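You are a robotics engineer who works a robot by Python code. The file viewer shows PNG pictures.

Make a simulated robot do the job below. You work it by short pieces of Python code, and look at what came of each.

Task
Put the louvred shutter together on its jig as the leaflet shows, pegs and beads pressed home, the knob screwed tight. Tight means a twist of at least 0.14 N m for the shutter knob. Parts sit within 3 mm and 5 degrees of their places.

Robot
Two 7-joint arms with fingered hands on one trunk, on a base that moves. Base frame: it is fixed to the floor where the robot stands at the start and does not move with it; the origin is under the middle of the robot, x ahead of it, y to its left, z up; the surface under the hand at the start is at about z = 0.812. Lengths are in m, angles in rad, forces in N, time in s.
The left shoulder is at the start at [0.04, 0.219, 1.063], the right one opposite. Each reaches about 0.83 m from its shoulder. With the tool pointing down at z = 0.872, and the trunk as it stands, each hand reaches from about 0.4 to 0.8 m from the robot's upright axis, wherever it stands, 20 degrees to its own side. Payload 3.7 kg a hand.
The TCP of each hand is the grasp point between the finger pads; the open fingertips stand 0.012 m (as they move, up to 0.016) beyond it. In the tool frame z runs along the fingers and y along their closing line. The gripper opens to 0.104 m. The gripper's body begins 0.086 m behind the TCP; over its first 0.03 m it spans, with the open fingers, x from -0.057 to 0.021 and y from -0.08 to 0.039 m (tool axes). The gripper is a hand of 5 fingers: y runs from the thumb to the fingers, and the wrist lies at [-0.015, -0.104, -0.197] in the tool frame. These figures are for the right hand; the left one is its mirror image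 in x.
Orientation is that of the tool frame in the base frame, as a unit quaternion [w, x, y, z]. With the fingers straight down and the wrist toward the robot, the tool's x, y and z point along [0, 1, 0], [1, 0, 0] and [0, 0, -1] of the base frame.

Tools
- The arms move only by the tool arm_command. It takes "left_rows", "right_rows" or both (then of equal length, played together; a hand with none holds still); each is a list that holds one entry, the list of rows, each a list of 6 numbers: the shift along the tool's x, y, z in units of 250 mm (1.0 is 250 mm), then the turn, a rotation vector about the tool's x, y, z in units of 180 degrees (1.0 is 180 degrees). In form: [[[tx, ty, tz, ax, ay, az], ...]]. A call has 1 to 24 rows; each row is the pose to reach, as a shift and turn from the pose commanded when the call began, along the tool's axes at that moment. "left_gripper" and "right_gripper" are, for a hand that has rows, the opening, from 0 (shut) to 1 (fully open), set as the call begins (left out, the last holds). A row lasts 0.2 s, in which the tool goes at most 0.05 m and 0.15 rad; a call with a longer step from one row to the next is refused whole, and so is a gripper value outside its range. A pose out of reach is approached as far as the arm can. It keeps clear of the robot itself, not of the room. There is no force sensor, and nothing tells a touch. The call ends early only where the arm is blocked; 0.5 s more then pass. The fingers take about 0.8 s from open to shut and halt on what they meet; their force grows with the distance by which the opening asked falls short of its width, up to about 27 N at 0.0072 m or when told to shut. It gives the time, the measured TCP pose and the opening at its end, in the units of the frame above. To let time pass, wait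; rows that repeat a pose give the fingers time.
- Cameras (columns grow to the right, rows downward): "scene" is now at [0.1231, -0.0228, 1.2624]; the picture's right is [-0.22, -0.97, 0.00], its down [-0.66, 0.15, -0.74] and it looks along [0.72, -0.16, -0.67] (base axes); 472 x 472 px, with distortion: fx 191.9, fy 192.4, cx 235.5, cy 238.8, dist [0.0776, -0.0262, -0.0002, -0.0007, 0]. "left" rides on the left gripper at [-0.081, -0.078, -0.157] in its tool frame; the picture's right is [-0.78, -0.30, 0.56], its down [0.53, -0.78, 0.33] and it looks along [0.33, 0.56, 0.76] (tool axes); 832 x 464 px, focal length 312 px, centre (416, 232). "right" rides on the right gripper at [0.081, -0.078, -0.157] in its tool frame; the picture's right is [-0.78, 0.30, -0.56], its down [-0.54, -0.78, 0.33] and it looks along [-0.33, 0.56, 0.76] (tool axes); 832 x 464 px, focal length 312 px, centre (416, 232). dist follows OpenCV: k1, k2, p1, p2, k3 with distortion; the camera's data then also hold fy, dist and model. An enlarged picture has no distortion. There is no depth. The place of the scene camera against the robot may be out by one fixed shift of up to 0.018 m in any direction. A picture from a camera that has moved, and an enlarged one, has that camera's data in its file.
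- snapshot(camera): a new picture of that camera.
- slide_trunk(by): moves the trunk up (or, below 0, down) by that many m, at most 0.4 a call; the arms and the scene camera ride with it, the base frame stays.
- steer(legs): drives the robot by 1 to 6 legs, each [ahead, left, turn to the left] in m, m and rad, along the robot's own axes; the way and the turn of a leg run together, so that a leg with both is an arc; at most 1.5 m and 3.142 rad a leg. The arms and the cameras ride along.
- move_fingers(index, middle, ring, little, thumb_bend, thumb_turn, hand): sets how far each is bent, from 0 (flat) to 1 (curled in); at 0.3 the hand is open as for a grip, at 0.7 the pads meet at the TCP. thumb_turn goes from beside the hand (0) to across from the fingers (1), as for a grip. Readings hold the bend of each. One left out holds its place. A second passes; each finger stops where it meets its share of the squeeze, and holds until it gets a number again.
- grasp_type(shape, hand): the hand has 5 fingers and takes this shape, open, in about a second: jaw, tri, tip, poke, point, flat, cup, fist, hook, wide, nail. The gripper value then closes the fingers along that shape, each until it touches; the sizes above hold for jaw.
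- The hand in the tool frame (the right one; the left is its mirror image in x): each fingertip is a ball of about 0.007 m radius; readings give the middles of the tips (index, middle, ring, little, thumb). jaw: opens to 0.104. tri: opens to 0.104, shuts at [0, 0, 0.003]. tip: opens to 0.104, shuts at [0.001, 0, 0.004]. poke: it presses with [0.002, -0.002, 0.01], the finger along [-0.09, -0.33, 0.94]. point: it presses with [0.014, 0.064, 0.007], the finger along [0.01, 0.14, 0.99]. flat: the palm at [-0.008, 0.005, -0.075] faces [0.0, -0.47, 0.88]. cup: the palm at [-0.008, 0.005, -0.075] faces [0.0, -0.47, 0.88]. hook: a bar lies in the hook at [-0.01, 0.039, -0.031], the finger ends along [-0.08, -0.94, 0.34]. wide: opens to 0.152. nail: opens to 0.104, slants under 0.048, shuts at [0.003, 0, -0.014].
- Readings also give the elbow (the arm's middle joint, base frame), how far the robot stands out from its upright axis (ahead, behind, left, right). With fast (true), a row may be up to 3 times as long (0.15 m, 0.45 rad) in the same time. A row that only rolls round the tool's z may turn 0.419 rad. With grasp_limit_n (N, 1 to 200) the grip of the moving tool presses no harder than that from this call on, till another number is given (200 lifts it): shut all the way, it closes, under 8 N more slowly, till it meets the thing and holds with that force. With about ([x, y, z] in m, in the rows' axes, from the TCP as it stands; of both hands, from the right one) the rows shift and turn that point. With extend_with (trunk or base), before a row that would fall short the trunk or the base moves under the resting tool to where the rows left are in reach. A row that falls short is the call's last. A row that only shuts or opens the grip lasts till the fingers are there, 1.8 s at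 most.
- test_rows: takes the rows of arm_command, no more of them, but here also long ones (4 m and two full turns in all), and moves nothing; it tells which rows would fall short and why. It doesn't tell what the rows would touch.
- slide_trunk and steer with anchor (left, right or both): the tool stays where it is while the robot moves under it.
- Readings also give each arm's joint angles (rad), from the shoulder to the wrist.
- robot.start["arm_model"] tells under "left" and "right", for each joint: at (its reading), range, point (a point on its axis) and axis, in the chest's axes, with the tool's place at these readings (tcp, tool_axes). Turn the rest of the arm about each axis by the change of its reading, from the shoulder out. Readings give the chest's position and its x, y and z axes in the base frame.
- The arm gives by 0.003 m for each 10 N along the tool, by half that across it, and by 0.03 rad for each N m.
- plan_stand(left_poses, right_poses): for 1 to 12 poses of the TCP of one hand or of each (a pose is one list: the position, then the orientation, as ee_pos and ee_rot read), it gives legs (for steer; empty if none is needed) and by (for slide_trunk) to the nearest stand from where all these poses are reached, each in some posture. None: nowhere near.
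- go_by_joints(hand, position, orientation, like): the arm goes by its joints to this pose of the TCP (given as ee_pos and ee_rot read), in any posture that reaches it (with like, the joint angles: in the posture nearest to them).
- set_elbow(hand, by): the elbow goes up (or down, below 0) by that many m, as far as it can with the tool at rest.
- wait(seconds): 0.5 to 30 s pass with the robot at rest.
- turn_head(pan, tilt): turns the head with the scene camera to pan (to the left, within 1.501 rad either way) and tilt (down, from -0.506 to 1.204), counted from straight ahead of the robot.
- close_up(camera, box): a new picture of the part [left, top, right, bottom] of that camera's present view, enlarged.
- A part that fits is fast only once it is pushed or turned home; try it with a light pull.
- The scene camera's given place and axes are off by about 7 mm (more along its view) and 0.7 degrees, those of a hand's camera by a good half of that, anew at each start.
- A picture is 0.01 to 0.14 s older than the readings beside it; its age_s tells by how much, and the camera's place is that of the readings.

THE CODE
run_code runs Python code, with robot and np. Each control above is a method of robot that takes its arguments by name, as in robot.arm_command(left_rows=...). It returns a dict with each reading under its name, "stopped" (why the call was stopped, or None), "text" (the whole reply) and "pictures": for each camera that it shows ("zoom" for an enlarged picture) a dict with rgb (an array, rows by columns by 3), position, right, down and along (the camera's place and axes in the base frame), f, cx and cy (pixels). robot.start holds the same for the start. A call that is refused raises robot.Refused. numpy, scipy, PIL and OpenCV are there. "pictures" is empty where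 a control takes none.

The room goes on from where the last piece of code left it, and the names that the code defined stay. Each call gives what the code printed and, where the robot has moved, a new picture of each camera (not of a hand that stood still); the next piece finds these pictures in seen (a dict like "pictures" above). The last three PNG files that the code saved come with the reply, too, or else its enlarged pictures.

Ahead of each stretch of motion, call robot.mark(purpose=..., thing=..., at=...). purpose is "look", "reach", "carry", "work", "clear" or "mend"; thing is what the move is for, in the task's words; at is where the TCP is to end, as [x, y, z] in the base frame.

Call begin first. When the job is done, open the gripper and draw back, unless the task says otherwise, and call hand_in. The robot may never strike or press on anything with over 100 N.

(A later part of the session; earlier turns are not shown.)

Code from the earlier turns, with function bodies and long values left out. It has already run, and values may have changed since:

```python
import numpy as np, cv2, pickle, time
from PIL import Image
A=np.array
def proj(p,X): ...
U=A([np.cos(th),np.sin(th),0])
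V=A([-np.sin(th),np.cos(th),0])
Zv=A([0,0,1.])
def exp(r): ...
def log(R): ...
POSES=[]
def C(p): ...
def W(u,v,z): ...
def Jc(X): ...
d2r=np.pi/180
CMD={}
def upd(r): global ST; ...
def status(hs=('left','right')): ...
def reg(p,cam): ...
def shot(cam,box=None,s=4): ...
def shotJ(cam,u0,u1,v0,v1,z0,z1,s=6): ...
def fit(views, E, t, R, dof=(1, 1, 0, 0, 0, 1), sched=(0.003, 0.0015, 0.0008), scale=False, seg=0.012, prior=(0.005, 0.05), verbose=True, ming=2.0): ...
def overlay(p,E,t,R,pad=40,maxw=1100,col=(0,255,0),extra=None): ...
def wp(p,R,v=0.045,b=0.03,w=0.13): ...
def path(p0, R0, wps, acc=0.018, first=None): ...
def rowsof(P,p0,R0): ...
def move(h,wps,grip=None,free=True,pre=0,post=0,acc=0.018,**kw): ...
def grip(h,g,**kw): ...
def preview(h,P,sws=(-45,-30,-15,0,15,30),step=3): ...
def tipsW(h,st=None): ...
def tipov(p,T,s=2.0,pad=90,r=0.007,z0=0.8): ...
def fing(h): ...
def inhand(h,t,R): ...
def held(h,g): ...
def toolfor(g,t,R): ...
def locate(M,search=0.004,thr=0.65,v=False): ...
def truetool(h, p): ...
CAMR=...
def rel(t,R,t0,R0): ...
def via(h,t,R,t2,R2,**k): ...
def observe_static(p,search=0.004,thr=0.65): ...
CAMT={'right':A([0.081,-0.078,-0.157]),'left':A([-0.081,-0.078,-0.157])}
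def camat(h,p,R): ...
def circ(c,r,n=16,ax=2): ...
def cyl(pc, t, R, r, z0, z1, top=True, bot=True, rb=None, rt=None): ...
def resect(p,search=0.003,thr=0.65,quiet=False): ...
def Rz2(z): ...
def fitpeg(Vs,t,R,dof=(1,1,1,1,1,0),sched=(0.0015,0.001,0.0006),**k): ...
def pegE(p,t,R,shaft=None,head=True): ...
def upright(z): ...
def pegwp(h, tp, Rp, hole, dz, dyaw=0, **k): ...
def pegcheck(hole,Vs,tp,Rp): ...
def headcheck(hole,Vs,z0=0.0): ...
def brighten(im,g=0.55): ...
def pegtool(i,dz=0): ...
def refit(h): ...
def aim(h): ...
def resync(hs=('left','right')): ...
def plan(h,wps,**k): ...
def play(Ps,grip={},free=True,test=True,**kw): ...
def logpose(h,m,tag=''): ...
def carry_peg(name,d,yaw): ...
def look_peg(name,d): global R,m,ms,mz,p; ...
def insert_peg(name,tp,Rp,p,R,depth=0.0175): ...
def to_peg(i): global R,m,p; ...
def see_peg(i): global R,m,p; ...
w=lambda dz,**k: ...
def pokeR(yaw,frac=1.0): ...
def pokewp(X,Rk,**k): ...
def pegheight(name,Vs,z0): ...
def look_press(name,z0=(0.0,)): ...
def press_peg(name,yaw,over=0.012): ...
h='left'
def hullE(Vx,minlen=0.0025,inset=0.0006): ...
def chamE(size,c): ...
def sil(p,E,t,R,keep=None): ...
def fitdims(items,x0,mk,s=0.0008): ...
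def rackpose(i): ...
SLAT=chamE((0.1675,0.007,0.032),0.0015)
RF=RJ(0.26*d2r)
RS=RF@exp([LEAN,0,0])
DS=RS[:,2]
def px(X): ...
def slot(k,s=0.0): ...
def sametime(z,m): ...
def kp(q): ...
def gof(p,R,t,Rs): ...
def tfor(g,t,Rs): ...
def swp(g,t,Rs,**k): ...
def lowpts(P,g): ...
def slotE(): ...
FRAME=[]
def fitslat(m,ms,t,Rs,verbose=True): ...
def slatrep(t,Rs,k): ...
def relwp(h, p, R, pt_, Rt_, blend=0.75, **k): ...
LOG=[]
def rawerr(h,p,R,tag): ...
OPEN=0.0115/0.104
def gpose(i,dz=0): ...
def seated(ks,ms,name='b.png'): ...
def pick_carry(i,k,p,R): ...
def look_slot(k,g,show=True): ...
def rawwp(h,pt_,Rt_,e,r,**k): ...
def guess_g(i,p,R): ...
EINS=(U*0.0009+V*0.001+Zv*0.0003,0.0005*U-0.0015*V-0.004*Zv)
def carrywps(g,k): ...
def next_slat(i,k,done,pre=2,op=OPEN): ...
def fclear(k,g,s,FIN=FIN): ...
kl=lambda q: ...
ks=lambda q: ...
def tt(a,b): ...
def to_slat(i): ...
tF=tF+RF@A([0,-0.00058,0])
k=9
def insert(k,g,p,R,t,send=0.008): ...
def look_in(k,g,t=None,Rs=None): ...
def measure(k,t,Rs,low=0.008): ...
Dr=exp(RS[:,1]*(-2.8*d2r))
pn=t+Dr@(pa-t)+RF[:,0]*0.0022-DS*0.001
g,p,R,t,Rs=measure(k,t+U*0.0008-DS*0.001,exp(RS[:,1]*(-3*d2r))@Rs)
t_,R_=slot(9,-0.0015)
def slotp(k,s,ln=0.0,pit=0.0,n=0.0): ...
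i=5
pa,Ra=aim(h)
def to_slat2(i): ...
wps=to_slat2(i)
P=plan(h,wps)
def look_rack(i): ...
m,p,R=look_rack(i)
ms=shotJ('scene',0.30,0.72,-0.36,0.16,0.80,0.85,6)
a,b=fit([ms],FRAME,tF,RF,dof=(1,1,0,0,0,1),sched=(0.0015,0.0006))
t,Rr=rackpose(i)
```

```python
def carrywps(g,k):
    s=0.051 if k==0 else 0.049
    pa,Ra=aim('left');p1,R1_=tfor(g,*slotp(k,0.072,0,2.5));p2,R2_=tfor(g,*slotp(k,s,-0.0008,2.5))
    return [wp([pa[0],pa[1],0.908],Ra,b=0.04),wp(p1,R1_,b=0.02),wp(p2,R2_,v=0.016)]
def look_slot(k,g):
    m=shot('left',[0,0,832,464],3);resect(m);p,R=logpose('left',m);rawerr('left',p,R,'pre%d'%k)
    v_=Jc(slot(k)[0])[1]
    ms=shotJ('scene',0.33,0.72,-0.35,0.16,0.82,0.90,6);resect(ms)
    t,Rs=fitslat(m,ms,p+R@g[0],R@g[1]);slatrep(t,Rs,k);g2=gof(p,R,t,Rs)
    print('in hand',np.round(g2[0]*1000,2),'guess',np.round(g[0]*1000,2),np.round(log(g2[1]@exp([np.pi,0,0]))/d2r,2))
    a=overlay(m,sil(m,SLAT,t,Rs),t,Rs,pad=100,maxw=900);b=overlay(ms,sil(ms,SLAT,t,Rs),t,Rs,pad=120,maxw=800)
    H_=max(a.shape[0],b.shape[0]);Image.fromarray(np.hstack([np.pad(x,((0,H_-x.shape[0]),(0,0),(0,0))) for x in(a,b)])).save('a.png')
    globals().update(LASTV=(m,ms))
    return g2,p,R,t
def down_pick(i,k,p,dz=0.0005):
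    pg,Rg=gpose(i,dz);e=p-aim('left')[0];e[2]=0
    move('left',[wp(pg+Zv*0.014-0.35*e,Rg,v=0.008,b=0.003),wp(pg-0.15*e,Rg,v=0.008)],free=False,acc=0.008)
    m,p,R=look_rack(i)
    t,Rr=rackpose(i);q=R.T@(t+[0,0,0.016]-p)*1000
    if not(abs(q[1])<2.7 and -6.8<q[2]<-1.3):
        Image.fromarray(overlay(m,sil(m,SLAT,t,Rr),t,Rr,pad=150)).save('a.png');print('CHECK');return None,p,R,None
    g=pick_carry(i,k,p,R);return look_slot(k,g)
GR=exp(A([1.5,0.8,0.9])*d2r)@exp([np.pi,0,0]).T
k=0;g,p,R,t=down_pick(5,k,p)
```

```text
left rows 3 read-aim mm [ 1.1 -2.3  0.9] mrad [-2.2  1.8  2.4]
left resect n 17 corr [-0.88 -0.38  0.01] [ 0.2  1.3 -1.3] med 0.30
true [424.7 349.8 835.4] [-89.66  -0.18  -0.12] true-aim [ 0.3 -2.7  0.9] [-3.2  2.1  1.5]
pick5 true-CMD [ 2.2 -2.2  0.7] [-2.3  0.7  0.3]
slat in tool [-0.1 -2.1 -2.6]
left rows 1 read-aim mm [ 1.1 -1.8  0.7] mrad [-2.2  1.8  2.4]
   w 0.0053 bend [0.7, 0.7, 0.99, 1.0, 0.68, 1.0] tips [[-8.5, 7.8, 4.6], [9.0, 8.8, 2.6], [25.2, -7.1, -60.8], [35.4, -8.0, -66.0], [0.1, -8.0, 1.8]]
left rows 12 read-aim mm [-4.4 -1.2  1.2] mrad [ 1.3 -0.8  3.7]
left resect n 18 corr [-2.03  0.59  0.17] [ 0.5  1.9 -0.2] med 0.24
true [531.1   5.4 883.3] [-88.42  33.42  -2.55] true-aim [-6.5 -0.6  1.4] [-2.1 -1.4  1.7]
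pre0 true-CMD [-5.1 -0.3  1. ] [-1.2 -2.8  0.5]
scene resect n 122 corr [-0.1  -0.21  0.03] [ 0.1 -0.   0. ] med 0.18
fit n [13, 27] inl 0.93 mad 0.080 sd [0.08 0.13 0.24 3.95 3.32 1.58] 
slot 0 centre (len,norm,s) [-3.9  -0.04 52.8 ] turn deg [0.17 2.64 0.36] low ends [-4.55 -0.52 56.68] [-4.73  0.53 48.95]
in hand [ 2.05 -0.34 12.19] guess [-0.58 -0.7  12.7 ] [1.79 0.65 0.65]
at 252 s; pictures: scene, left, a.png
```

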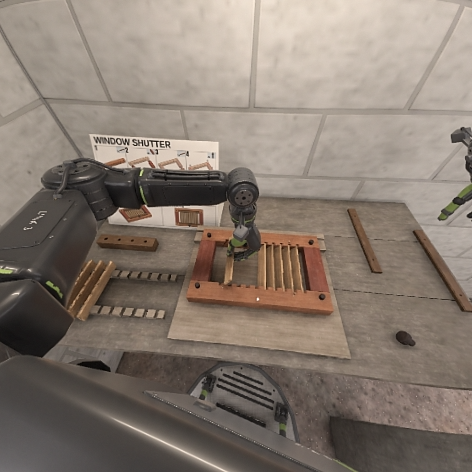

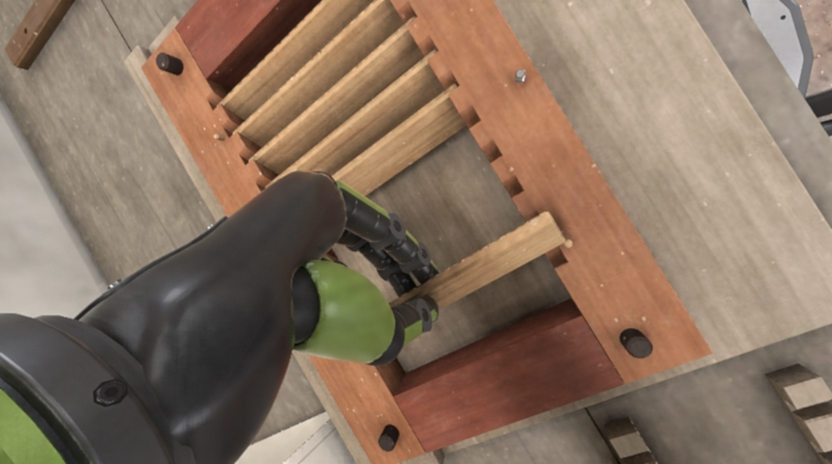

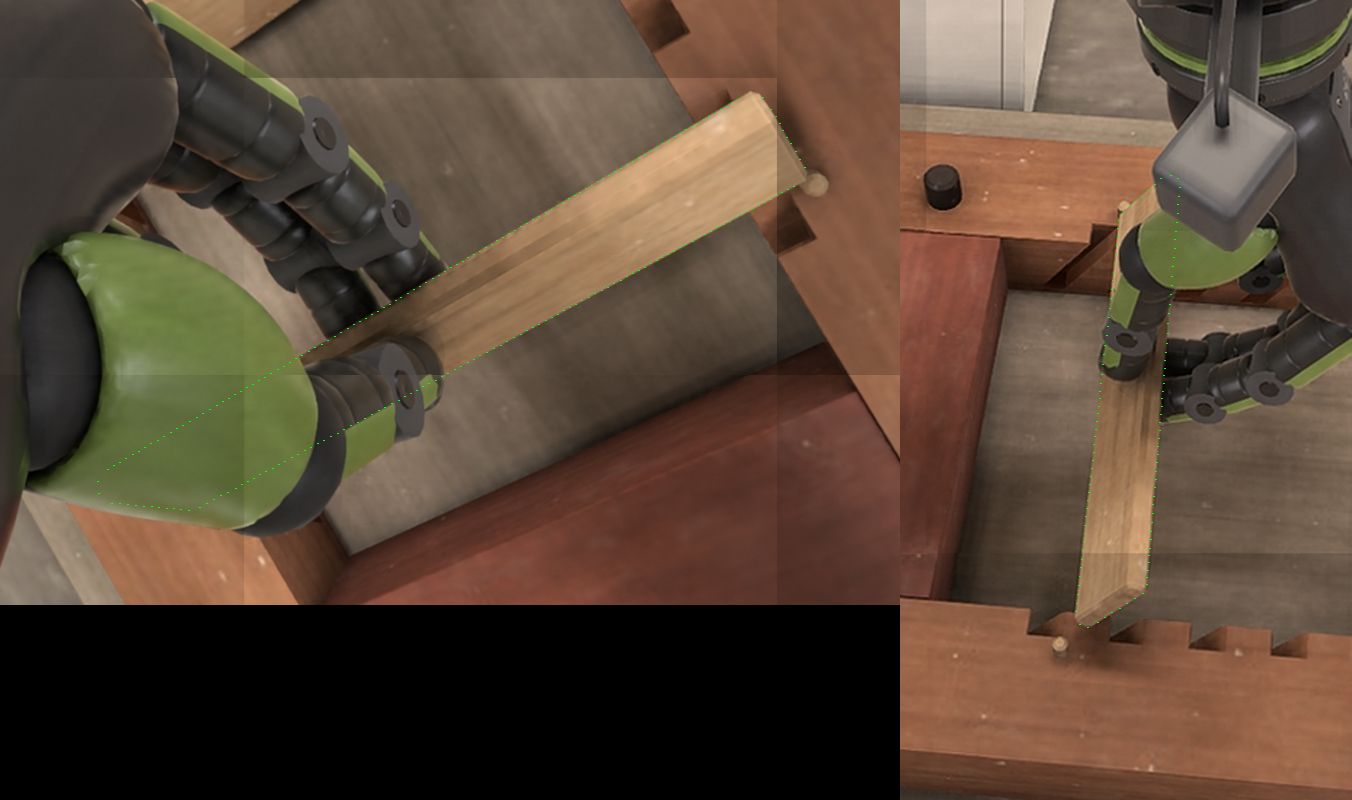

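```python
def ffw(p,R,b):
    e0=p-CMD['left'][0];r0=log(R@CMD['left'][1].T);return b*e0+(1-b)*EINS[0],b*r0+(1-b)*EINS[1]
def mouth(k,g,p,R,b=0.2):
    e,r=ffw(p,R,b);move('left',[rawwp('left',*tfor(g,*slotp(k,0.0435,-0.0009,2.5)),e,r,v=0.005)],free=False,acc=0.008)
    return look_slot(k,g)
g,p,R,t=mouth(k,g,p,R)
```

```text
left rows 2 read-aim mm [-2.6 -1.   0.1] mrad [ 4.  -2.8  4.1]
left resect n 20 corr [-0.23 -0.43  0.29] [-0.1  1.   0.5] med 0.27
true [533.6   9.  875.3] [-88.49  33.39  -2.61] true-aim [-2.8 -1.4  0.4] [ 1.9 -1.   4. ]
pre0 true-CMD [-1.4 -1.1  0. ] [ 2.8 -2.4  2.8]
scene resect n 118 corr [-0.02 -0.15  0.05] [ 0.1  0.1 -0.1] med 0.20
fit n [13, 27] inl 0.95 mad 0.085 sd [0.09 0.16 0.26 3.98 3.72 2.19] 
slot 0 centre (len,norm,s) [-4.12  0.03 44.87] turn deg [0.18 2.39 0.41] low ends [-4.71 -0.53 48.38] [-4.86  0.69 41.38]
in hand [-0.75 -2.08 11.65] guess [ 2.05 -0.34 12.19] [1.81 0.93 0.55]
at 253 s; pictures: scene, left, a.png
```

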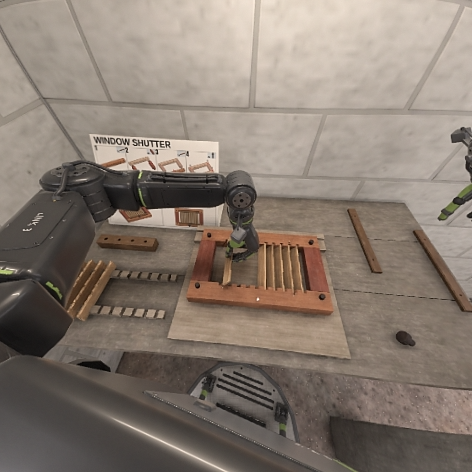

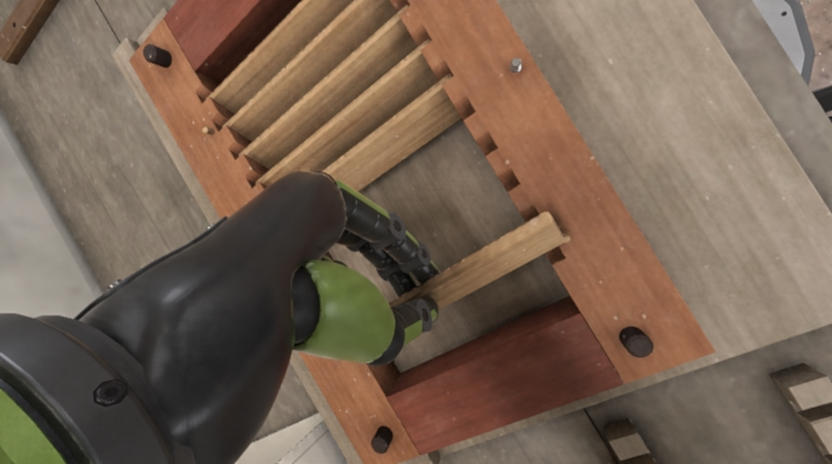

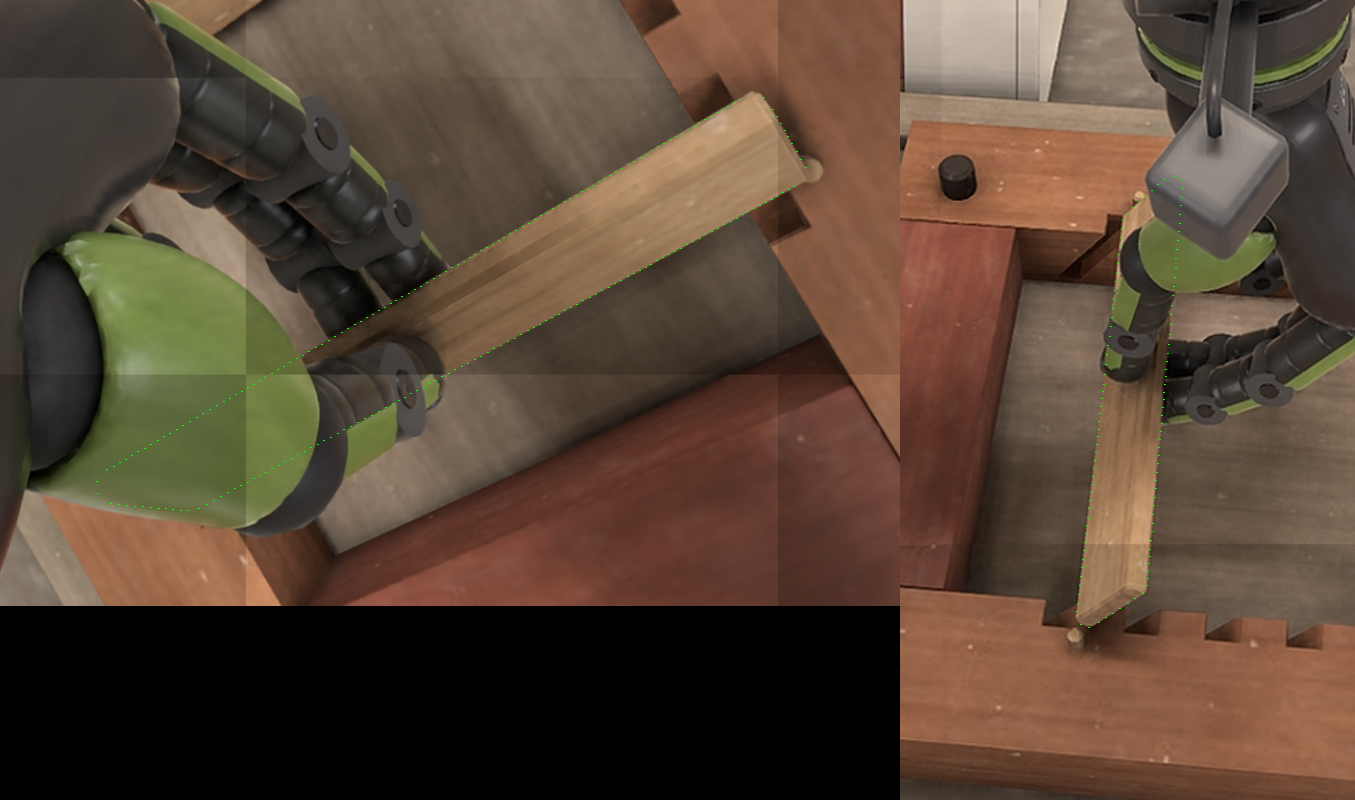

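```python
import dis,io
def brief(f):
    print(f.__name__,' '.join(str(i.argrepr) for i in dis.get_instructions(f) if i.opname.startswith(('LOAD','STORE','BINARY_OP')) and i.argrepr).replace(' + NULL|self','').replace(' + NULL',''))
for f in(truetool,reg,shot,camat): brief(f)
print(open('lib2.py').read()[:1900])
```

```text
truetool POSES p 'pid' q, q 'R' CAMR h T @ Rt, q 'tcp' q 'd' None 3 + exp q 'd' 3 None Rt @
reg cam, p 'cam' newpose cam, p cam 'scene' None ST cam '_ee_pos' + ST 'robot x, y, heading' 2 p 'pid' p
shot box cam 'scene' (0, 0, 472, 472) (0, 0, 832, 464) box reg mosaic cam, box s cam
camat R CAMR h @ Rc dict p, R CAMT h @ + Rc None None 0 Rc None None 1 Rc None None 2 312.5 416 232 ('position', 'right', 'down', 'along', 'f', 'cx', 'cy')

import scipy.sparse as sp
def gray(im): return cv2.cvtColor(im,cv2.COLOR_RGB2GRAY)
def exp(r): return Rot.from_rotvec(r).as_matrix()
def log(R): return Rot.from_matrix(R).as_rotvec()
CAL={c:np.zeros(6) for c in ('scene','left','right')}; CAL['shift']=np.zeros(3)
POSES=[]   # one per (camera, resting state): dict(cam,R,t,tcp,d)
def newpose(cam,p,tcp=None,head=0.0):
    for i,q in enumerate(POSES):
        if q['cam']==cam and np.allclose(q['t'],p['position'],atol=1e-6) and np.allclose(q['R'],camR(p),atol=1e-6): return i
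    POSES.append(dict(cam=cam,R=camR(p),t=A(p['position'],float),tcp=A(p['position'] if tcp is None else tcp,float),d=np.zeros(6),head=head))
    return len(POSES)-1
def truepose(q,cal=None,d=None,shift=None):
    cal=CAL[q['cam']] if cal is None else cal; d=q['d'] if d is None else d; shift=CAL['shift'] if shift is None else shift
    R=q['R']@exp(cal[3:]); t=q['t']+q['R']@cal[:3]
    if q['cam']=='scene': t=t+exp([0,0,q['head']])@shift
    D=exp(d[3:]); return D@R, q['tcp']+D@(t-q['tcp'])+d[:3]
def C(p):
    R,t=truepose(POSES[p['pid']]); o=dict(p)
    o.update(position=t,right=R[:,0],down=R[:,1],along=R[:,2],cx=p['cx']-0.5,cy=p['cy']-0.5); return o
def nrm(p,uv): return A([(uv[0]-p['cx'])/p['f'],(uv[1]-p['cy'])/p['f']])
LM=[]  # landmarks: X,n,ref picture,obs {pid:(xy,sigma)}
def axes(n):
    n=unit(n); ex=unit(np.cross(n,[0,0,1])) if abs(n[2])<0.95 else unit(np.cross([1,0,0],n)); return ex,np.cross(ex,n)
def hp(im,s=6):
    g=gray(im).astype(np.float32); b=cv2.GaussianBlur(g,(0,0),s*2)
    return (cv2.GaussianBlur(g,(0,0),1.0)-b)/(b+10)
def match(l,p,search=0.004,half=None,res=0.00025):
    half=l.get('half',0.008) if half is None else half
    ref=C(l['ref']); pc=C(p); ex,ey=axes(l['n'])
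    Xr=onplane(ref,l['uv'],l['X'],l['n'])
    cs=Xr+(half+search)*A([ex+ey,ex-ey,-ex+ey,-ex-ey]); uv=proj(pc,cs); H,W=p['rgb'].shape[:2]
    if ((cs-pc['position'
at 253 s; pictures: none, as the robot has not moved
```

```python
for hh in('left','right'):
    res_=A([(q['R']@CAMR[hh].T).T@(q['t']-q['tcp']) for q in POSES if q['cam']==hh]);print(hh,len(res_),np.round(np.median(res_,0)*1000,2),np.round(CAMT[hh]*1000,2),'sd',np.round(res_.std(0)*1000,2))
    print(np.round((res_[-12:]-CAMT[hh])*1000,1).tolist())
```

```text
left 66 [ -81.14  -77.98 -157.75] [ -81.  -78. -157.] sd [0.89 0.86 0.84]
[[-0.7, 1.0, -2.5], [0.1, 0.3, -0.7], [0.3, -0.6, -0.2], [-0.1, -0.5, -0.6], [-0.3, -0.2, -0.2], [-1.2, 2.0, -1.5], [-0.1, -1.0, -0.9], [1.5, -0.8, 0.6], [-1.5, -0.7, -1.5], [0.5, -1.1, 0.5], [2.0, 0.7, -0.5], [-0.8, -0.9, -0.6]]
right 18 [  81.04  -78.55 -157.01] [  81.  -78. -157.] sd [0.99 0.77 0.93]
[[-1.1, 0.8, -0.2], [-0.0, -0.0, -0.3], [0.5, 0.7, 0.4], [0.1, -0.3, -0.8], [-1.2, 0.0, 1.6], [1.4, -0.9, 0.2], [0.7, -0.8, -0.1], [-0.4, -1.8, -2.3], [1.4, -0.7, -0.2], [2.6, -0.9, -0.6], [0.3, -0.1, -0.4], [-1.0, -2.0, 1.5]]
at 253 s; pictures: none, as the robot has not moved
```

```python
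CAMT={'left':A([-0.0811,-0.0781,-0.1576]),'right':A([0.0811,-0.0781,-0.1576])}
oldtrue=truetool
def truetool(h,p):
    q=POSES[p['pid']];D=exp(q['d'][3:]);Rt=D@q['R']@CAMR[h].T
    return q['tcp']+D@(q['t']-q['tcp'])+q['d'][:3]-Rt@CAMT[h],Rt
ids=[i for i,q in enumerate(POSES) if q['cam']=='left'][-32:]
for i in ids:
    a=oldtrue('left',{'pid':i})[0];b=truetool('left',{'pid':i})[0];print(np.round(Jc(a)*1000,1),np.round(Jc(b-a)*1000,1),end=' | ')
print();print([(t_,np.round(e,1).tolist()) for t_,e,r in LOG])
```

```text
[ 629.3 -243.3  865.6] [0.9 0.3 1.4] | [ 444.9 -242.6  864.1] [ 1.1 -0.4  1.2] | [422.8 198.4 884.5] [ 0.4 -0.4  0.3] | [423.2 198.5 884.5] [ 0.4 -0.4  0.3] | [425.9 196.6 852.1] [-1.5  0.6  1.9] | [424.3 196.9 837.8] [ 0.6 -1.4 -0.6] | [425.7 197.1 832.7] [-0.8 -1.2  0.8] | [ 539.6 -116.1  874.3] [-2.7 -0.2 -0.5] | [535.9 -99.2 847.9] [ 0.4  0.7 -1.2] | [425.2 226.1 835.3] [ 0.4  0.7 -0.1] | [ 540.2 -146.1  876.6] [-0.4 -0.7  1.4] | [ 537.8 -122.   845.7] [-0.8 -1.8 -0.6] | [425.6 263.7 832.6] [-1.6  0.2  0.5] | [424.9 257.3 833.9] [-1.   0.4  0.7] | [ 533.  -171.3  875.7] [-0.1 -0.6 -0.1] | [ 536.7 -150.9  847.6] [-0.5 -0.1 -0.3] | [426.1 293.4 856.2] [-0.9 -0.  -0.3] | [421.2 290.1 833.6] [1.5 0.6 0.6] | [ 534.4 -200.1  879.1] [-0.8  0.2  1.4] | [ 535.8 -182.   855.4] [-0.6  0.1 -1.1] | [ 536.  -184.6  858.4] [-0.6 -2.   1. ] | [425.1 321.8 851.8] [ 0.2 -0.4  0.1] | [425.3 320.  836.2] [ 0.4  0.5 -0.4] | [ 540.3 -227.4  881.1] [-0.   0.3  0.2] | [ 537.5 -217.4  864.3] [-0.2  0.3 -0.3] | [ 538.7 -214.5  864.2] [-1.  -2.2 -0.3] | [ 539.5 -216.7  861.8] [0.  0.6 0.8] | [ 539.9 -216.6  862.8] [ 1.6  1.2 -0.6] | [425.5 348.  854.5] [-1.4  0.6  0.9] | [424.7 349.8 835.4] [ 0.6  1.  -1.1] | [531.1   5.4 883.3] [ 2.1 -0.4 -0.6] | [533.6   9.  875.3] [-0.7  0.6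  0.5] | 
[('ins5', [0.2, 0.3, 0.7]), ('pick1', [1.8, -1.3, 1.0]), ('pre6', [3.5, 0.0, -1.1]), ('ins6', [1.4, 2.4, 0.1]), ('pick2', [2.4, 4.5, -1.2]), ('pick2', [1.8, 1.0, -0.9]), ('pre7', [-1.8, -0.2, 0.0]), ('ins7', [1.1, 0.9, 0.4]), ('pick3', [3.0, 4.0, 0.9]), ('pick3', [-1.6, 1.3, 0.0]), ('pre8', [1.4, 0.0, -1.2]), ('ins8', [1.4, -0.0, 4.5]), ('pick4', [2.2, 1.4, -3.4]), ('pick4', [2.0, -0.4, -0.3]), ('pre9', [2.9, 0.7, -1.2]), ('ins9', [1.2, -1.6, 1.9]), ('ins9', [0.4, 2.1, 0.6]), ('ins9', [0.4, 2.2, 0.6]), ('ins9', [-0.4, -0.5, -1.0]), ('pick5', [2.8, -3.4, -0.7]), ('pick5', [2.2, -2.2, 0.7]), ('pre0', [-5.1, -0.3, 1.0]), ('pre0', [-1.4, -1.1, 0.0])]
at 253 s; pictures: none, as the robot has not moved
```

```python
m,ms=LASTV;p,R=logpose('left',m);t,Rs=fitslat(m,ms,t,R@g[1]);g=gof(p,R,t,Rs);print(np.round(g[0]*1000,2))
EINS=(U*0.0006+V*0.0007-Zv*0.0002,0.0005*U-0.001*V-0.001*Zv)
def insert(k,g,p,R,t,send=0.014,b=0.4,go=True):
    s0=(t-slot(k)[0])@DS;e,r=ffw(p,R,b)
    w_=lambda s,ln,pit,**kw:rawwp('left',*tfor(g,*slotp(k,s,ln,pit)),e,r,w=0.5,**kw)
    wps=[w_(min(s0-0.001,0.043),-0.0012,2.5,v=0.004,b=0.001),w_(0.0372,-0.0012,2.5,v=0.004,b=0.0008),w_(0.0352,0.002,2.5,v=0.003,b=0.0008),w_(0.030,0.0018,1.5,v=0.004,b=0.001),w_(send,0.0003,0,v=0.007 if send<0.02 else 0.004)]
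    P=plan('left',wps,acc=0.006)
    if not go:
        for p_,R_ in P:
            p_=p_+e;R_=exp(r)@R_;slatrep(p_+R_@g[0],R_@g[1],k)
        return
    return play({'left':P},free=False)
insert(k,g,p,R,t,b=0.65,go=False)
```

```text
true [532.9   9.7 875.8] [-88.49  33.39  -2.61] true-aim [-3.5 -0.8  0.9] [ 1.9 -1.   4. ]
fit n [13, 27] inl 0.93 mad 0.085 sd [0.08 0.15 0.28 3.97 3.67 1.77] 
[-0.05 -1.2  11.79]
slot 0 centre (len,norm,s) [-0.52  0.   42.24] turn deg [0.  2.5 0. ] low ends [-1.14 -0.   45.91] [-1.3  0.  38.6]
slot 0 centre (len,norm,s) [-0.5   0.   38.72] turn deg [0.  2.5 0. ] low ends [-1.12  0.   42.39] [-1.28  0.   35.09]
slot 0 centre (len,norm,s) [ 0.96  0.   36.27] turn deg [0.  2.5 0. ] low ends [ 0.34  0.   39.94] [ 0.19  0.   32.63]
slot 0 centre (len,norm,s) [ 2.59  0.   34.05] turn deg [0.   2.28 0.  ] low ends [ 2.02 -0.   37.4 ] [ 1.89  0.   30.73]
slot 0 centre (len,norm,s) [ 2.27  0.   30.52] turn deg [0.   1.61 0.  ] low ends [ 1.85 -0.   32.88] [ 1.78  0.   28.18]
slot 0 centre (len,norm,s) [ 1.61  0.   24.88] turn deg [0.   1.02 0.  ] low ends [ 1.33 -0.   26.37] [ 1.31  0.   23.39]
slot 0 centre (len,norm,s) [ 0.87  0.   18.78] turn deg [0.   0.45 0.  ] low ends [ 0.75 -0.   19.43] [ 0.75  0.   18.12]
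slot 0 centre (len,norm,s) [ 0.3 -0.  14. ] turn deg [-0. -0.  0.] low ends [ 0.3 -0.  14. ] [ 0.3  0.  14. ]
at 253 s; pictures: none, as the robot has not moved
```

```python
def insert(k,g,p,R,t,send=0.014,b=0.4,go=True,s1=0.0435):
    s0=(t-slot(k)[0])@DS;e,r=ffw(p,R,b)
    w_=lambda s,ln,pit,**kw:rawwp('left',*tfor(g,*slotp(k,s,ln,pit)),e,r,w=0.5,**kw)
    wps=[w_(min(s0-0.0003,s1),-0.001,2.5,v=0.0035,b=0.0008),w_(0.0372,-0.0011,2.5,v=0.0035,b=0.0008),w_(0.0352,0.002,2.5,v=0.003,b=0.0008),w_(0.030,0.0018,1.5,v=0.004,b=0.001),w_(send,0.0003,0,v=0.007 if send<0.02 else 0.004)]
    P=plan('left',wps,acc=0.006)
    if not go:
        for p_,R_ in P:
            p_=p_+e;R_=exp(r)@R_;slatrep(p_+R_@g[0],R_@g[1],k)
        return
    return play({'left':P},free=False)
def look_in(k,g):
    m=shot('left',[0,0,832,464],2.5);resect(m);p,R=logpose('left',m);rawerr('left',p,R,'ins%d'%k)
    ms=shotJ('scene',0.33,0.72,-0.35,0.16,0.82,0.90,6);resect(ms)
    t,Rs=p+R@g[0],R@g[1];slatrep(t,Rs,k)
    kl=lambda q:-0.072<q[0]<-0.02 or (q[0]<-0.02 and q[2]>0.008);ks=lambda q:abs(q[0])<0.07 or q[2]>0.008
    for sched in((0.003,0.002),(0.002,0.0012),(0.001,0.0006)):
        t,Rs=fit([m,ms],[sil(m,SLAT,t,Rs,kl),sil(ms,SLAT,t,Rs,ks)],t,Rs,dof=(1,1,1,1,1,1),sched=sched,prior=(0.001,0.02),ming=3,verbose=False)
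    slatrep(t,Rs,k)
    a=overlay(m,sil(m,SLAT,t,Rs),t,Rs,pad=100,maxw=900);b=overlay(ms,sil(ms,SLAT,t,Rs),t,Rs,pad=120,maxw=800)
    H_=max(a.shape[0],b.shape[0]);Image.fromarray(np.hstack([np.pad(x,((0,H_-x.shape[0]),(0,0),(0,0))) for x in(a,b)])).save('a.png')
    return p,R,t,Rs
insert(k,g,p,R,t,b=0.65,s1=0.0445);p,R,t,Rs=look_in(k,g)
```

```text
left rows 8 read-aim mm [-1.4  0.1  0.6] mrad [-2.8  2.   4.2]
left resect n 16 corr [-0.02 -1.   -0.03] [-0.7  0.8  0.1] med 0.23
true [537.7  27.6 850. ] [-89.03  32.87  -0.6 ] true-aim [-1.7 -0.2 -0.1] [-4.1  2.3  4.3]
ins0 true-CMD [-0.2  0.2 -0.4] [-3.1  0.9  3.1]
scene resect n 116 corr [-0.02 -0.22  0.01] [ 0.1  0.  -0. ] med 0.20
slot 0 centre (len,norm,s) [ 1.21 -0.26 13.31] turn deg [-0.3   0.19 -0.02] low ends [ 1.16 -0.32 13.58] [ 1.16 -0.37 13.04]
slot 0 centre (len,norm,s) [ 0.93  0.64 14.33] turn deg [ 0.53  0.04 -0.18] low ends [ 0.92  1.04 14.39] [ 0.92  0.53 14.28]
at 255 s; pictures: scene, left, a.png
```

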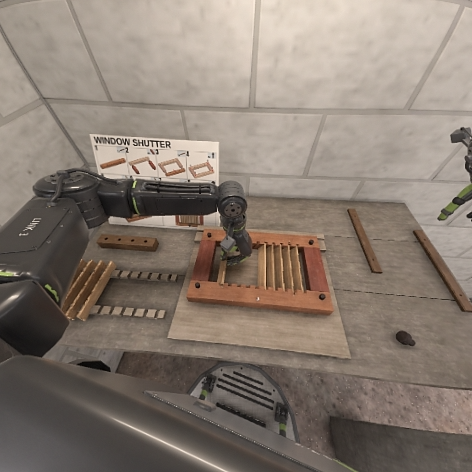

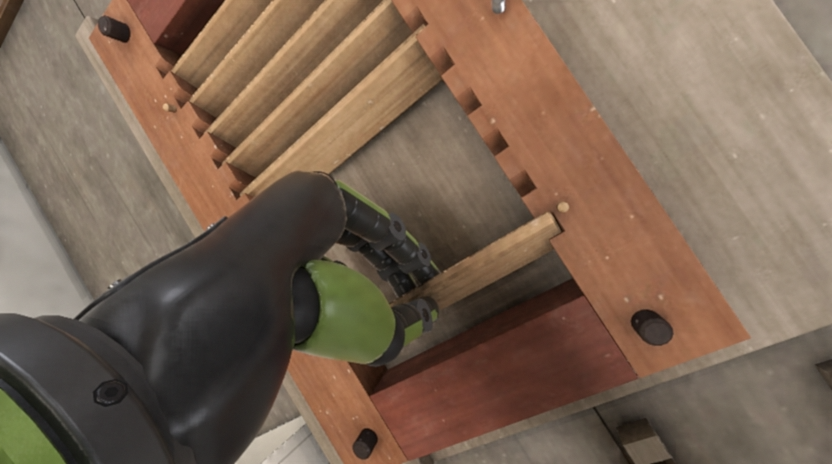

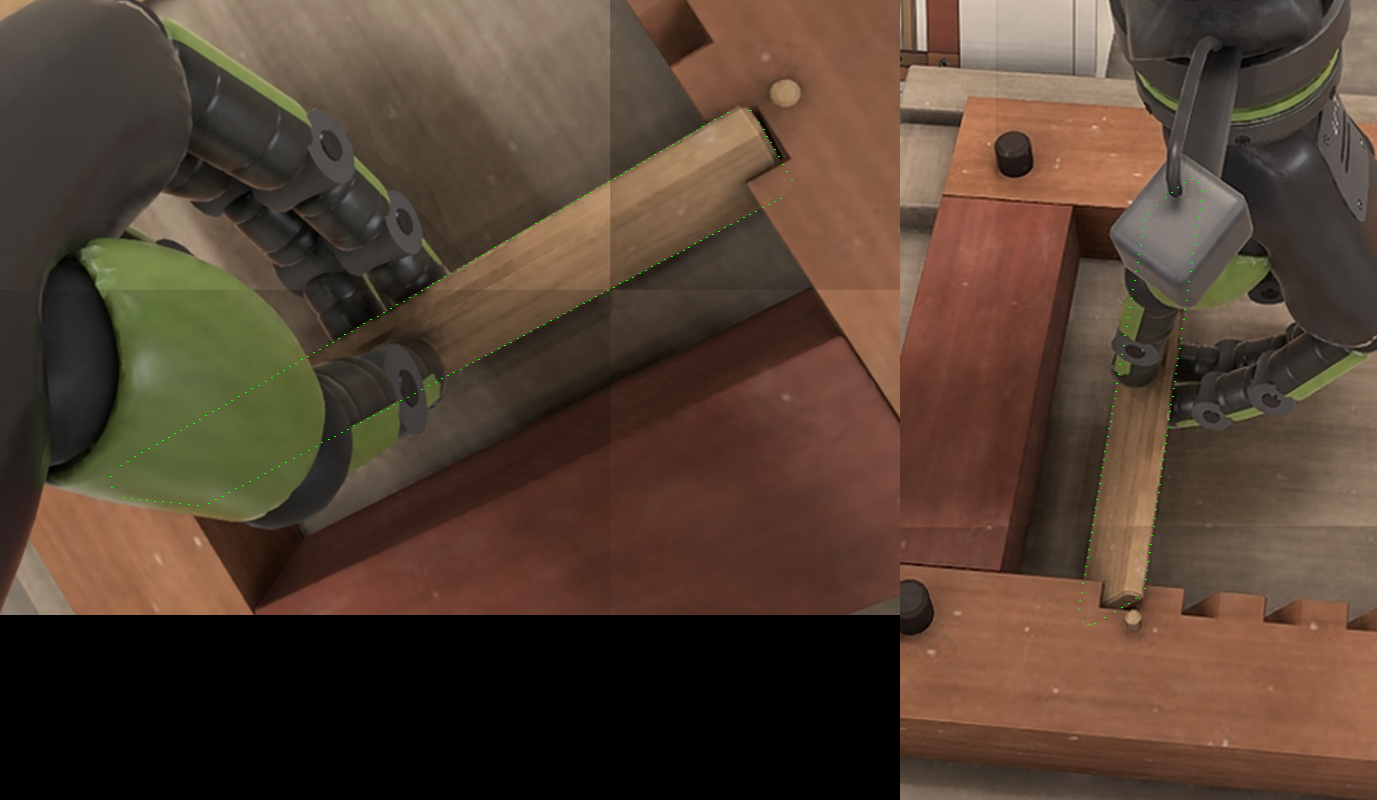

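```python
def next_slat(i,k,done,pre=2,op=OPEN,dz=0.0005):
    robot.mark(purpose='reach',thing='slat',at=[float(x) for x in gpose(i)[0]])
    move('left',to_slat(i),grip=op,pre=pre,free=False);status(['left'])
    ms=shotJ('scene',0.30,0.72,-0.36,0.16,0.80,0.85,6);resect(ms);seated(done,ms)
    a,b=fit([ms],FRAME,tF,RF,dof=(1,1,0,0,0,1),sched=(0.0015,0.0006),verbose=False);print('frame',np.round(RF.T@(a-tF)*1000,2),np.round(log(RF.T@b)*1000,1))
    m,p,R=look_rack(i)
    return down_pick(i,k,p,dz)
def guess_g(i,p,R):
    t,Rr=rackpose(i);q=R.T@(t-p);return A([q[0],-0.001,q[2]-0.0008]),GR
def carrywps(g,k):
    pa,Ra=aim('left');ff=U*0.0015;p1,R1_=tfor(g,*slotp(k,0.07,0,2.5));p2,R2_=tfor(g,*slotp(k,0.047,-0.001,2.5))
    return [wp([pa[0],pa[1],0.908],Ra,b=0.04),wp(p1+ff,R1_,b=0.02),wp(p2+ff,R2_,v=0.016)]
k=1;g,p,R,t=next_slat(6,k,[0,5,6,7,8,9])
```

```text
left rows 15 read-aim mm [-0.1 -1.8  0.4] mrad [-0.   0.   0.4]
t 259.6 base [ 0.0967 -0.0399] -0.206 chest z 1.1744
left [0.4243 0.3811 0.8554] [-89.73   0.     0.  ] w 0.0125 q [ 1.19   1.861 -1.717  1.742  2.327 -1.112 -1.848] sw 25 elb [0.18  0.484 1.198] clr [0.682 0.181 0.223]
scene resect n 118 corr [ 0.07 -0.36  0.18] [0.3 0.2 0.2] med 0.21
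frame [-0.08 -0.01  0.  ] [0.  0.  0.1]
left resect n 15 corr [ 0.66 -0.24 -0.35] [-0.   0.9 -0.3] med 0.33
true [423.5 381.  855. ] [-89.7   -0.01   0.08] true-aim [-1.  -1.9 -0. ] [-0.2 -1.4  0.9]
pick6 true-CMD [ 0.9 -1.4 -0.2] [ 0.7 -2.8 -0.3]
slat in tool [ 1.  -1.9 17. ]
left rows 3 read-aim mm [ 0.5  1.1 -1.7] mrad [-0.2  2.   0.4]
left resect n 4 corr [-0.52  0.1   0.36] [-0.3  0.1  1.3] med 0.30
true [424.  383.3 833.2] [-89.62  -0.09  -0.13] true-aim [-0.6  0.1 -1.3] [-1.5  2.2  2.3]
pick6 true-CMD [ 1.4  0.6 -1.5] [-0.6  0.8  1.1]
slat in tool [ 0.4  0.4 -4.8]
left rows 1 read-aim mm [ 0.6  1.1 -1.3] mrad [ 0.  -0.   2.4]
   w 0.0048 bend [0.69, 0.69, 0.97, 0.98, 0.68, 1.0] tips [[-9.2, 8.0, 4.4], [8.9, 7.5, 4.5], [24.9, -6.3, -57.7], [35.7, -8.0, -63.6], [-0.3, -9.1, 2.8]]
left rows 14 read-aim mm [ 2.  -1.9  1.4] mrad [-4.3 -2.8  1.2]
left resect n 24 corr [-0.52 -1.36  0.17] [-0.8  0.  -1.6] med 0.29
true [538.6 -17.4 878.1] [-88.47  33.21  -2.55] true-aim [ 0.8 -0.7  1.5] [-5.7 -1.5  0.9]
pre1 true-CMD [ 2.1 -0.4  1.1] [-4.8 -2.9 -0.3]
scene resect n 127 corr [-0.07 -0.3   0.12] [0.2 0.2 0. ] med 0.21
fit n [13, 25] inl 0.95 mad 0.070 sd [0.08 0.12 0.19 4.49 2.33 1.59] 
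slot 1 centre (len,norm,s) [ 1.91 -0.05 48.  ] turn deg [-0.58  3.21  0.29] low ends [ 1.14 -0.6  52.71] [ 0.88  0.18 43.33]
in hand [ 0.42 -0.79 11.02] guess [ 0.43 -1.   10.38] [1.25 0.05 0.69]
at 265 s; pictures: scene, left, b.png, a.png
```

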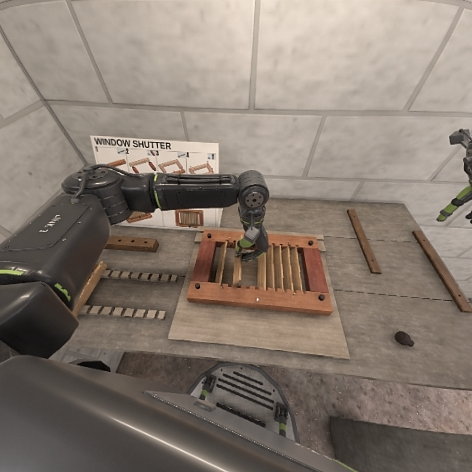

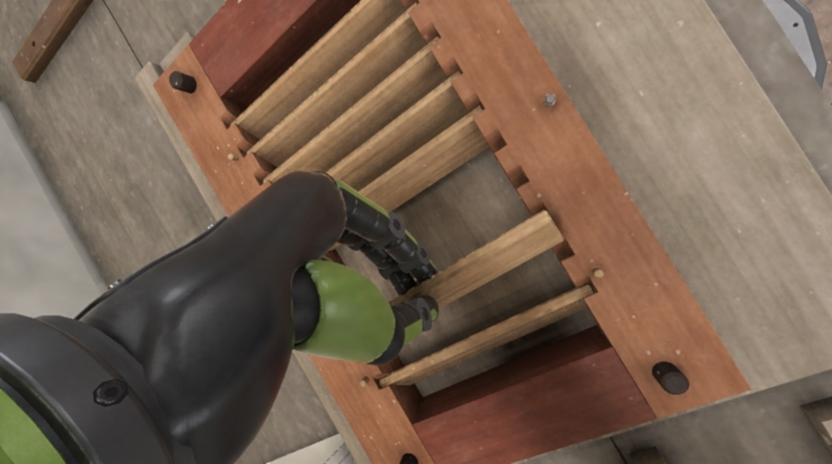

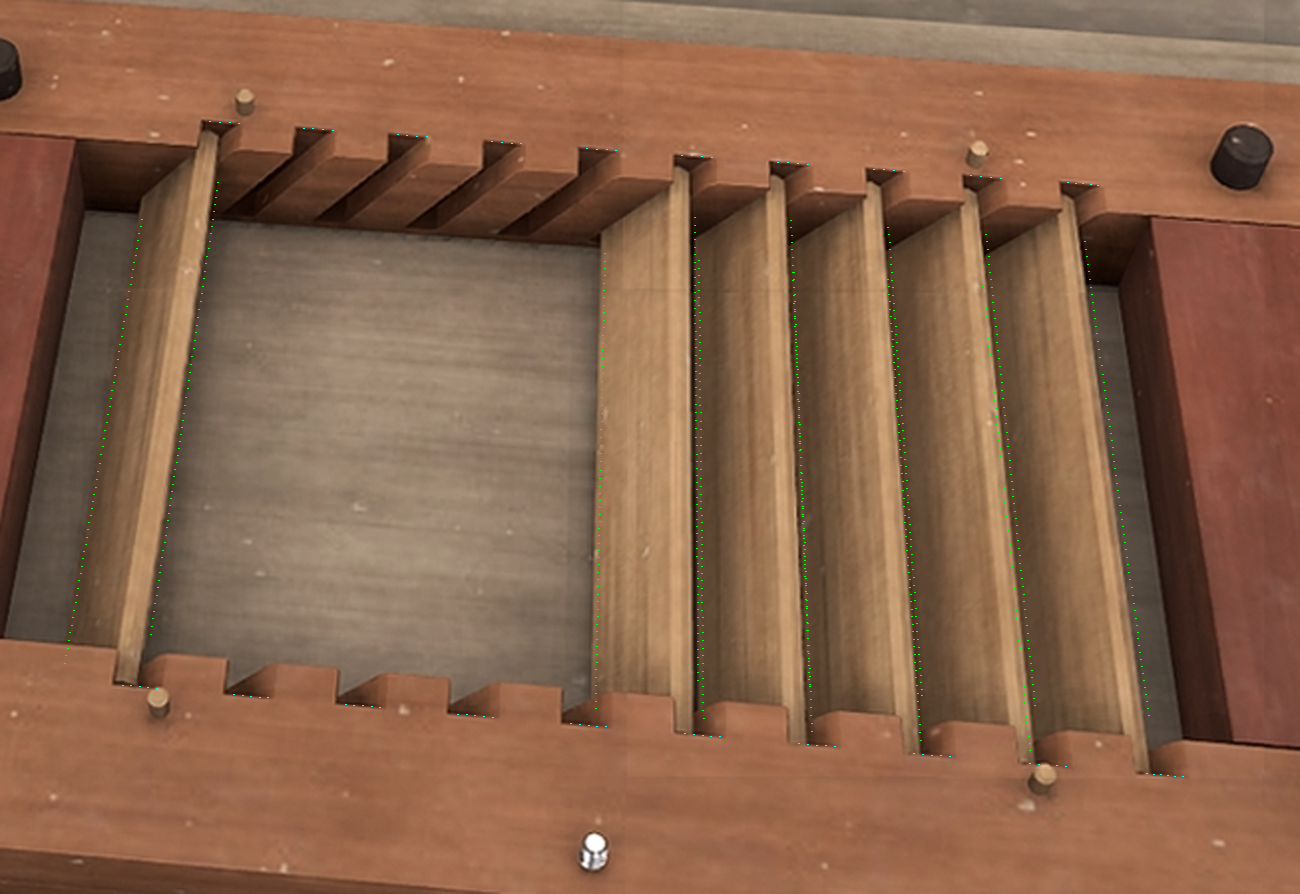

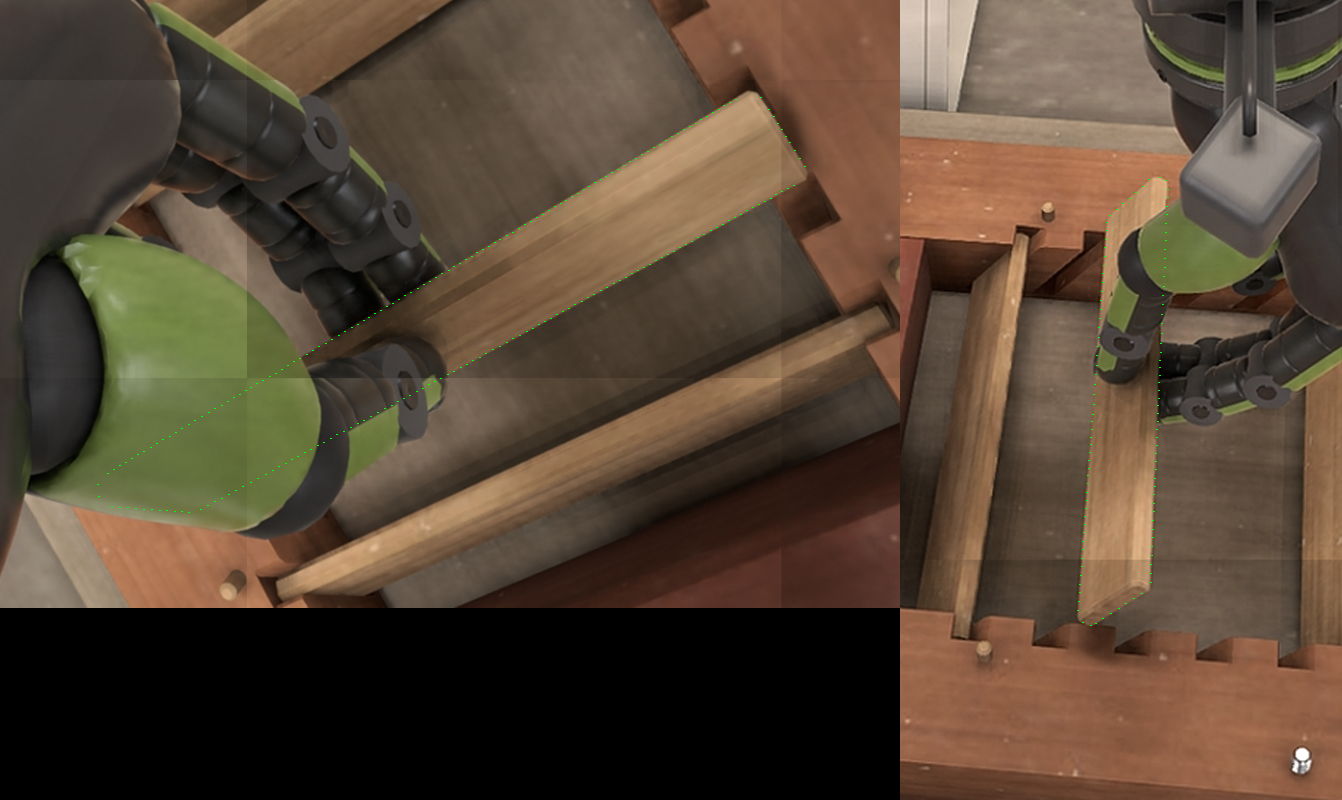

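```python
insert(k,g,p,R,t,b=0.7);p,R,t,Rs=look_in(k,g)
```

```text
left rows 8 read-aim mm [-0.6  1.5 -0.9] mrad [-6.4 -0.3  1.7]
left resect n 13 corr [-0.11  0.4   0.13] [-0.9 -1.3  0.1] med 0.27
true [534.9   3.5 848.1] [-88.99  33.61   0.28] true-aim [-1.1  1.  -1. ] [-6.7  1.1  0.7]
ins1 true-CMD [ 0.4  1.4 -1.4] [-5.8 -0.3 -0.5]
scene resect n 109 corr [-0.07 -0.35  0.11] [0.3 0.  0. ] med 0.21
slot 1 centre (len,norm,s) [-1.02 -0.04 11.45] turn deg [-0.15  0.1  -0.07] low ends [-1.04  0.02 11.59] [-1.04 -0.18 11.31]
slot 1 centre (len,norm,s) [-0.4   1.13 12.99] turn deg [-0.05 -0.42  0.71] low ends [-0.27  0.08 12.38] [-0.29  2.15 13.61]
at 267 s; pictures: scene, left, a.png
```

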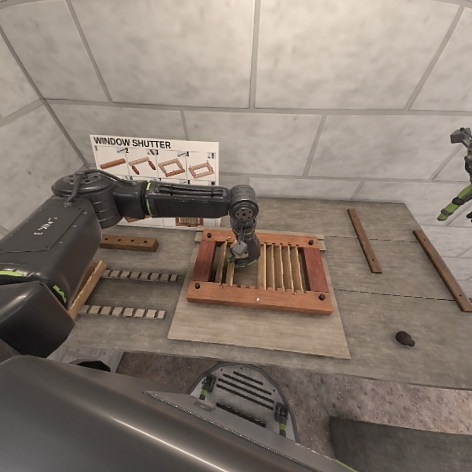

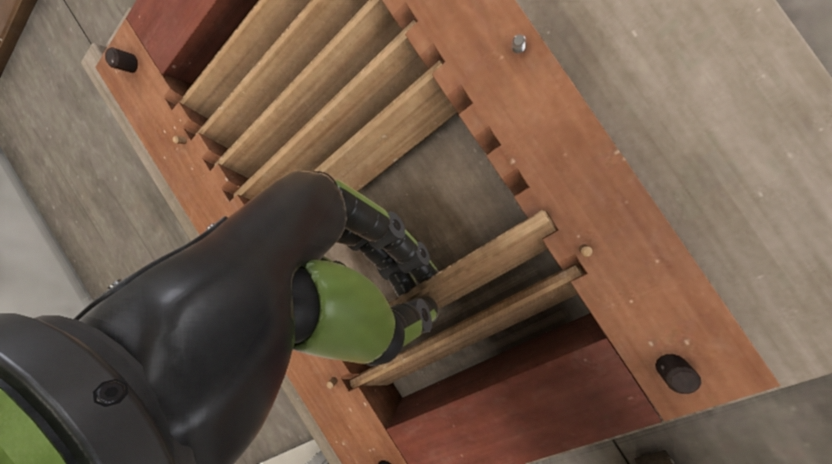

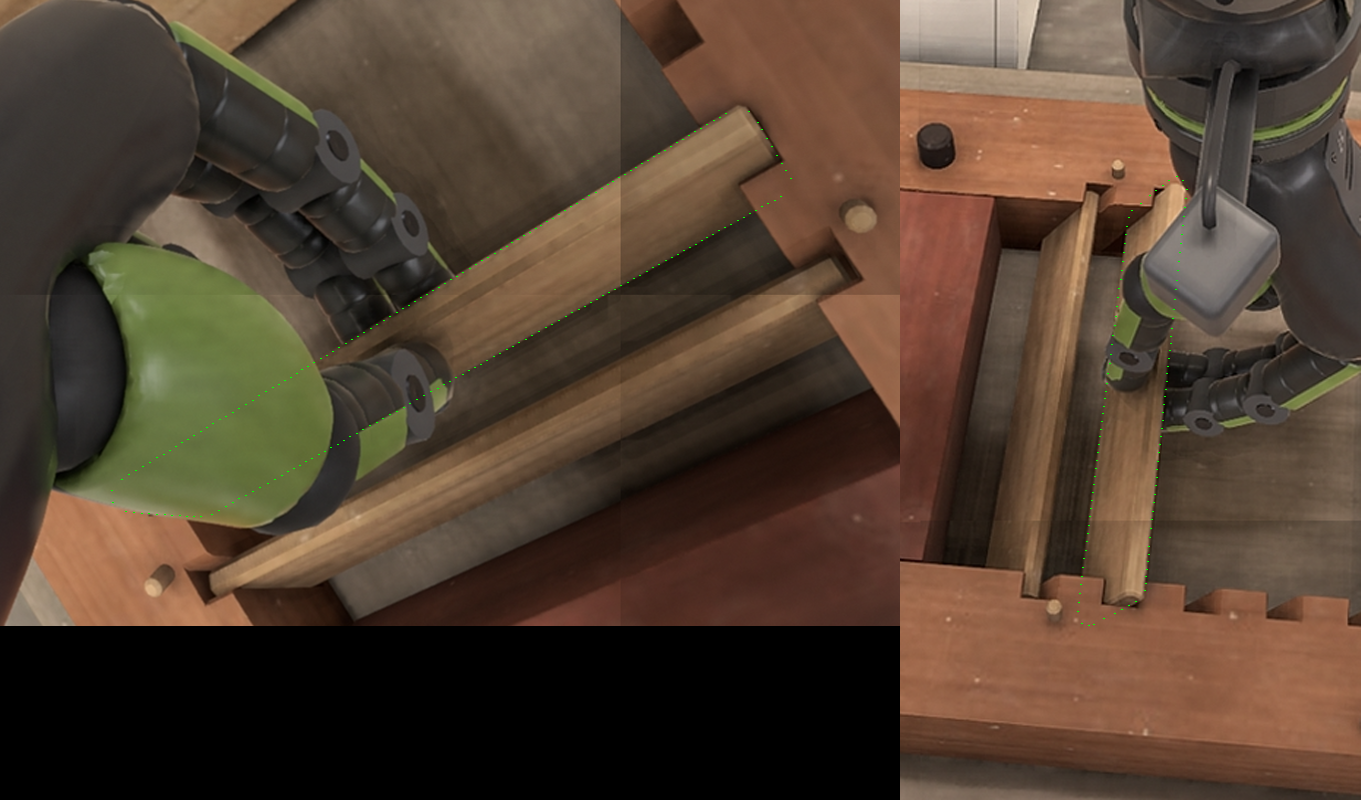

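```python
def hover_slat(i,done,pre=2,op=OPEN):
    robot.mark(purpose='reach',thing='slat',at=[float(x) for x in gpose(i)[0]])
    move('left',to_slat(i),grip=op,pre=pre,free=False);status(['left'])
    ms=shotJ('scene',0.30,0.72,-0.36,0.16,0.80,0.85,6);resect(ms);seated(done,ms)
    a,b=fit([ms],FRAME,tF,RF,dof=(1,1,0,0,0,1),sched=(0.0015,0.0006),verbose=False);print('frame',np.round(RF.T@(a-tF)*1000,2),np.round(log(RF.T@b)*1000,1))
    return look_rack(i)
m,p,R=hover_slat(7,[0,1,5,6,7,8,9])
sw_=shot('scene',[0,100,200,400],3.5);im=np.ascontiguousarray(sw_['rgb']);pc=C(sw_)
for u_ in np.arange(0.27,0.92,0.02):
    for vv,zz,cc in((0.667,0.80,(0,255,0)),):
        x,y=proj(pc,W(u_,vv,zz));cv2.circle(im,(int(x),int(y)),2,cc,-1)
for zz in np.arange(0.8,1.3,0.02):
    x,y=proj(pc,W(0.91,0.667,zz));cv2.circle(im,(int(x),int(y)),2,(0,255,255),-1)
x,y=proj(pc,p+R@A([0.015,-0.104,-0.197]));cv2.circle(im,(int(x),int(y)),4,(255,0,0),-1)
Image.fromarray(im).save('a.png')
```

```text
left rows 16 read-aim mm [-1.2 -3.  -1.3] mrad [-0.  -0.   4.4]
t 272.2 base [ 0.0967 -0.0399] -0.206 chest z 1.1749
left [0.4231 0.4109 0.8537] [-89.5   0.    0. ] w 0.0127 q [ 1.201  1.852 -1.744  1.625  2.365 -1.176 -1.943] sw 26 elb [0.183 0.485 1.197] clr [0.682 0.148 0.22 ]
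scene resect n 114 corr [-0.03 -0.26  0.15] [0.2 0.1 0. ] med 0.17
frame [-0.24  0.03  0.  ] [0.  0.  0.9]
left resect n 29 corr [-1.29 -0.69 -0.2 ] [-1.   1.6 -0.6] med 0.37
true [423.  412.3 853.1] [-89.63  -0.09   0.05] true-aim [-1.3 -1.6 -1.9] [-1.6 -1.   2.1]
pick7 true-CMD [ 0.6 -1.1 -2.1] [-0.7 -2.4  0.9]
slat in tool [ 1.3 -1.6 15.1]
at 272 s; pictures: scene, left, b.png, a.png
```

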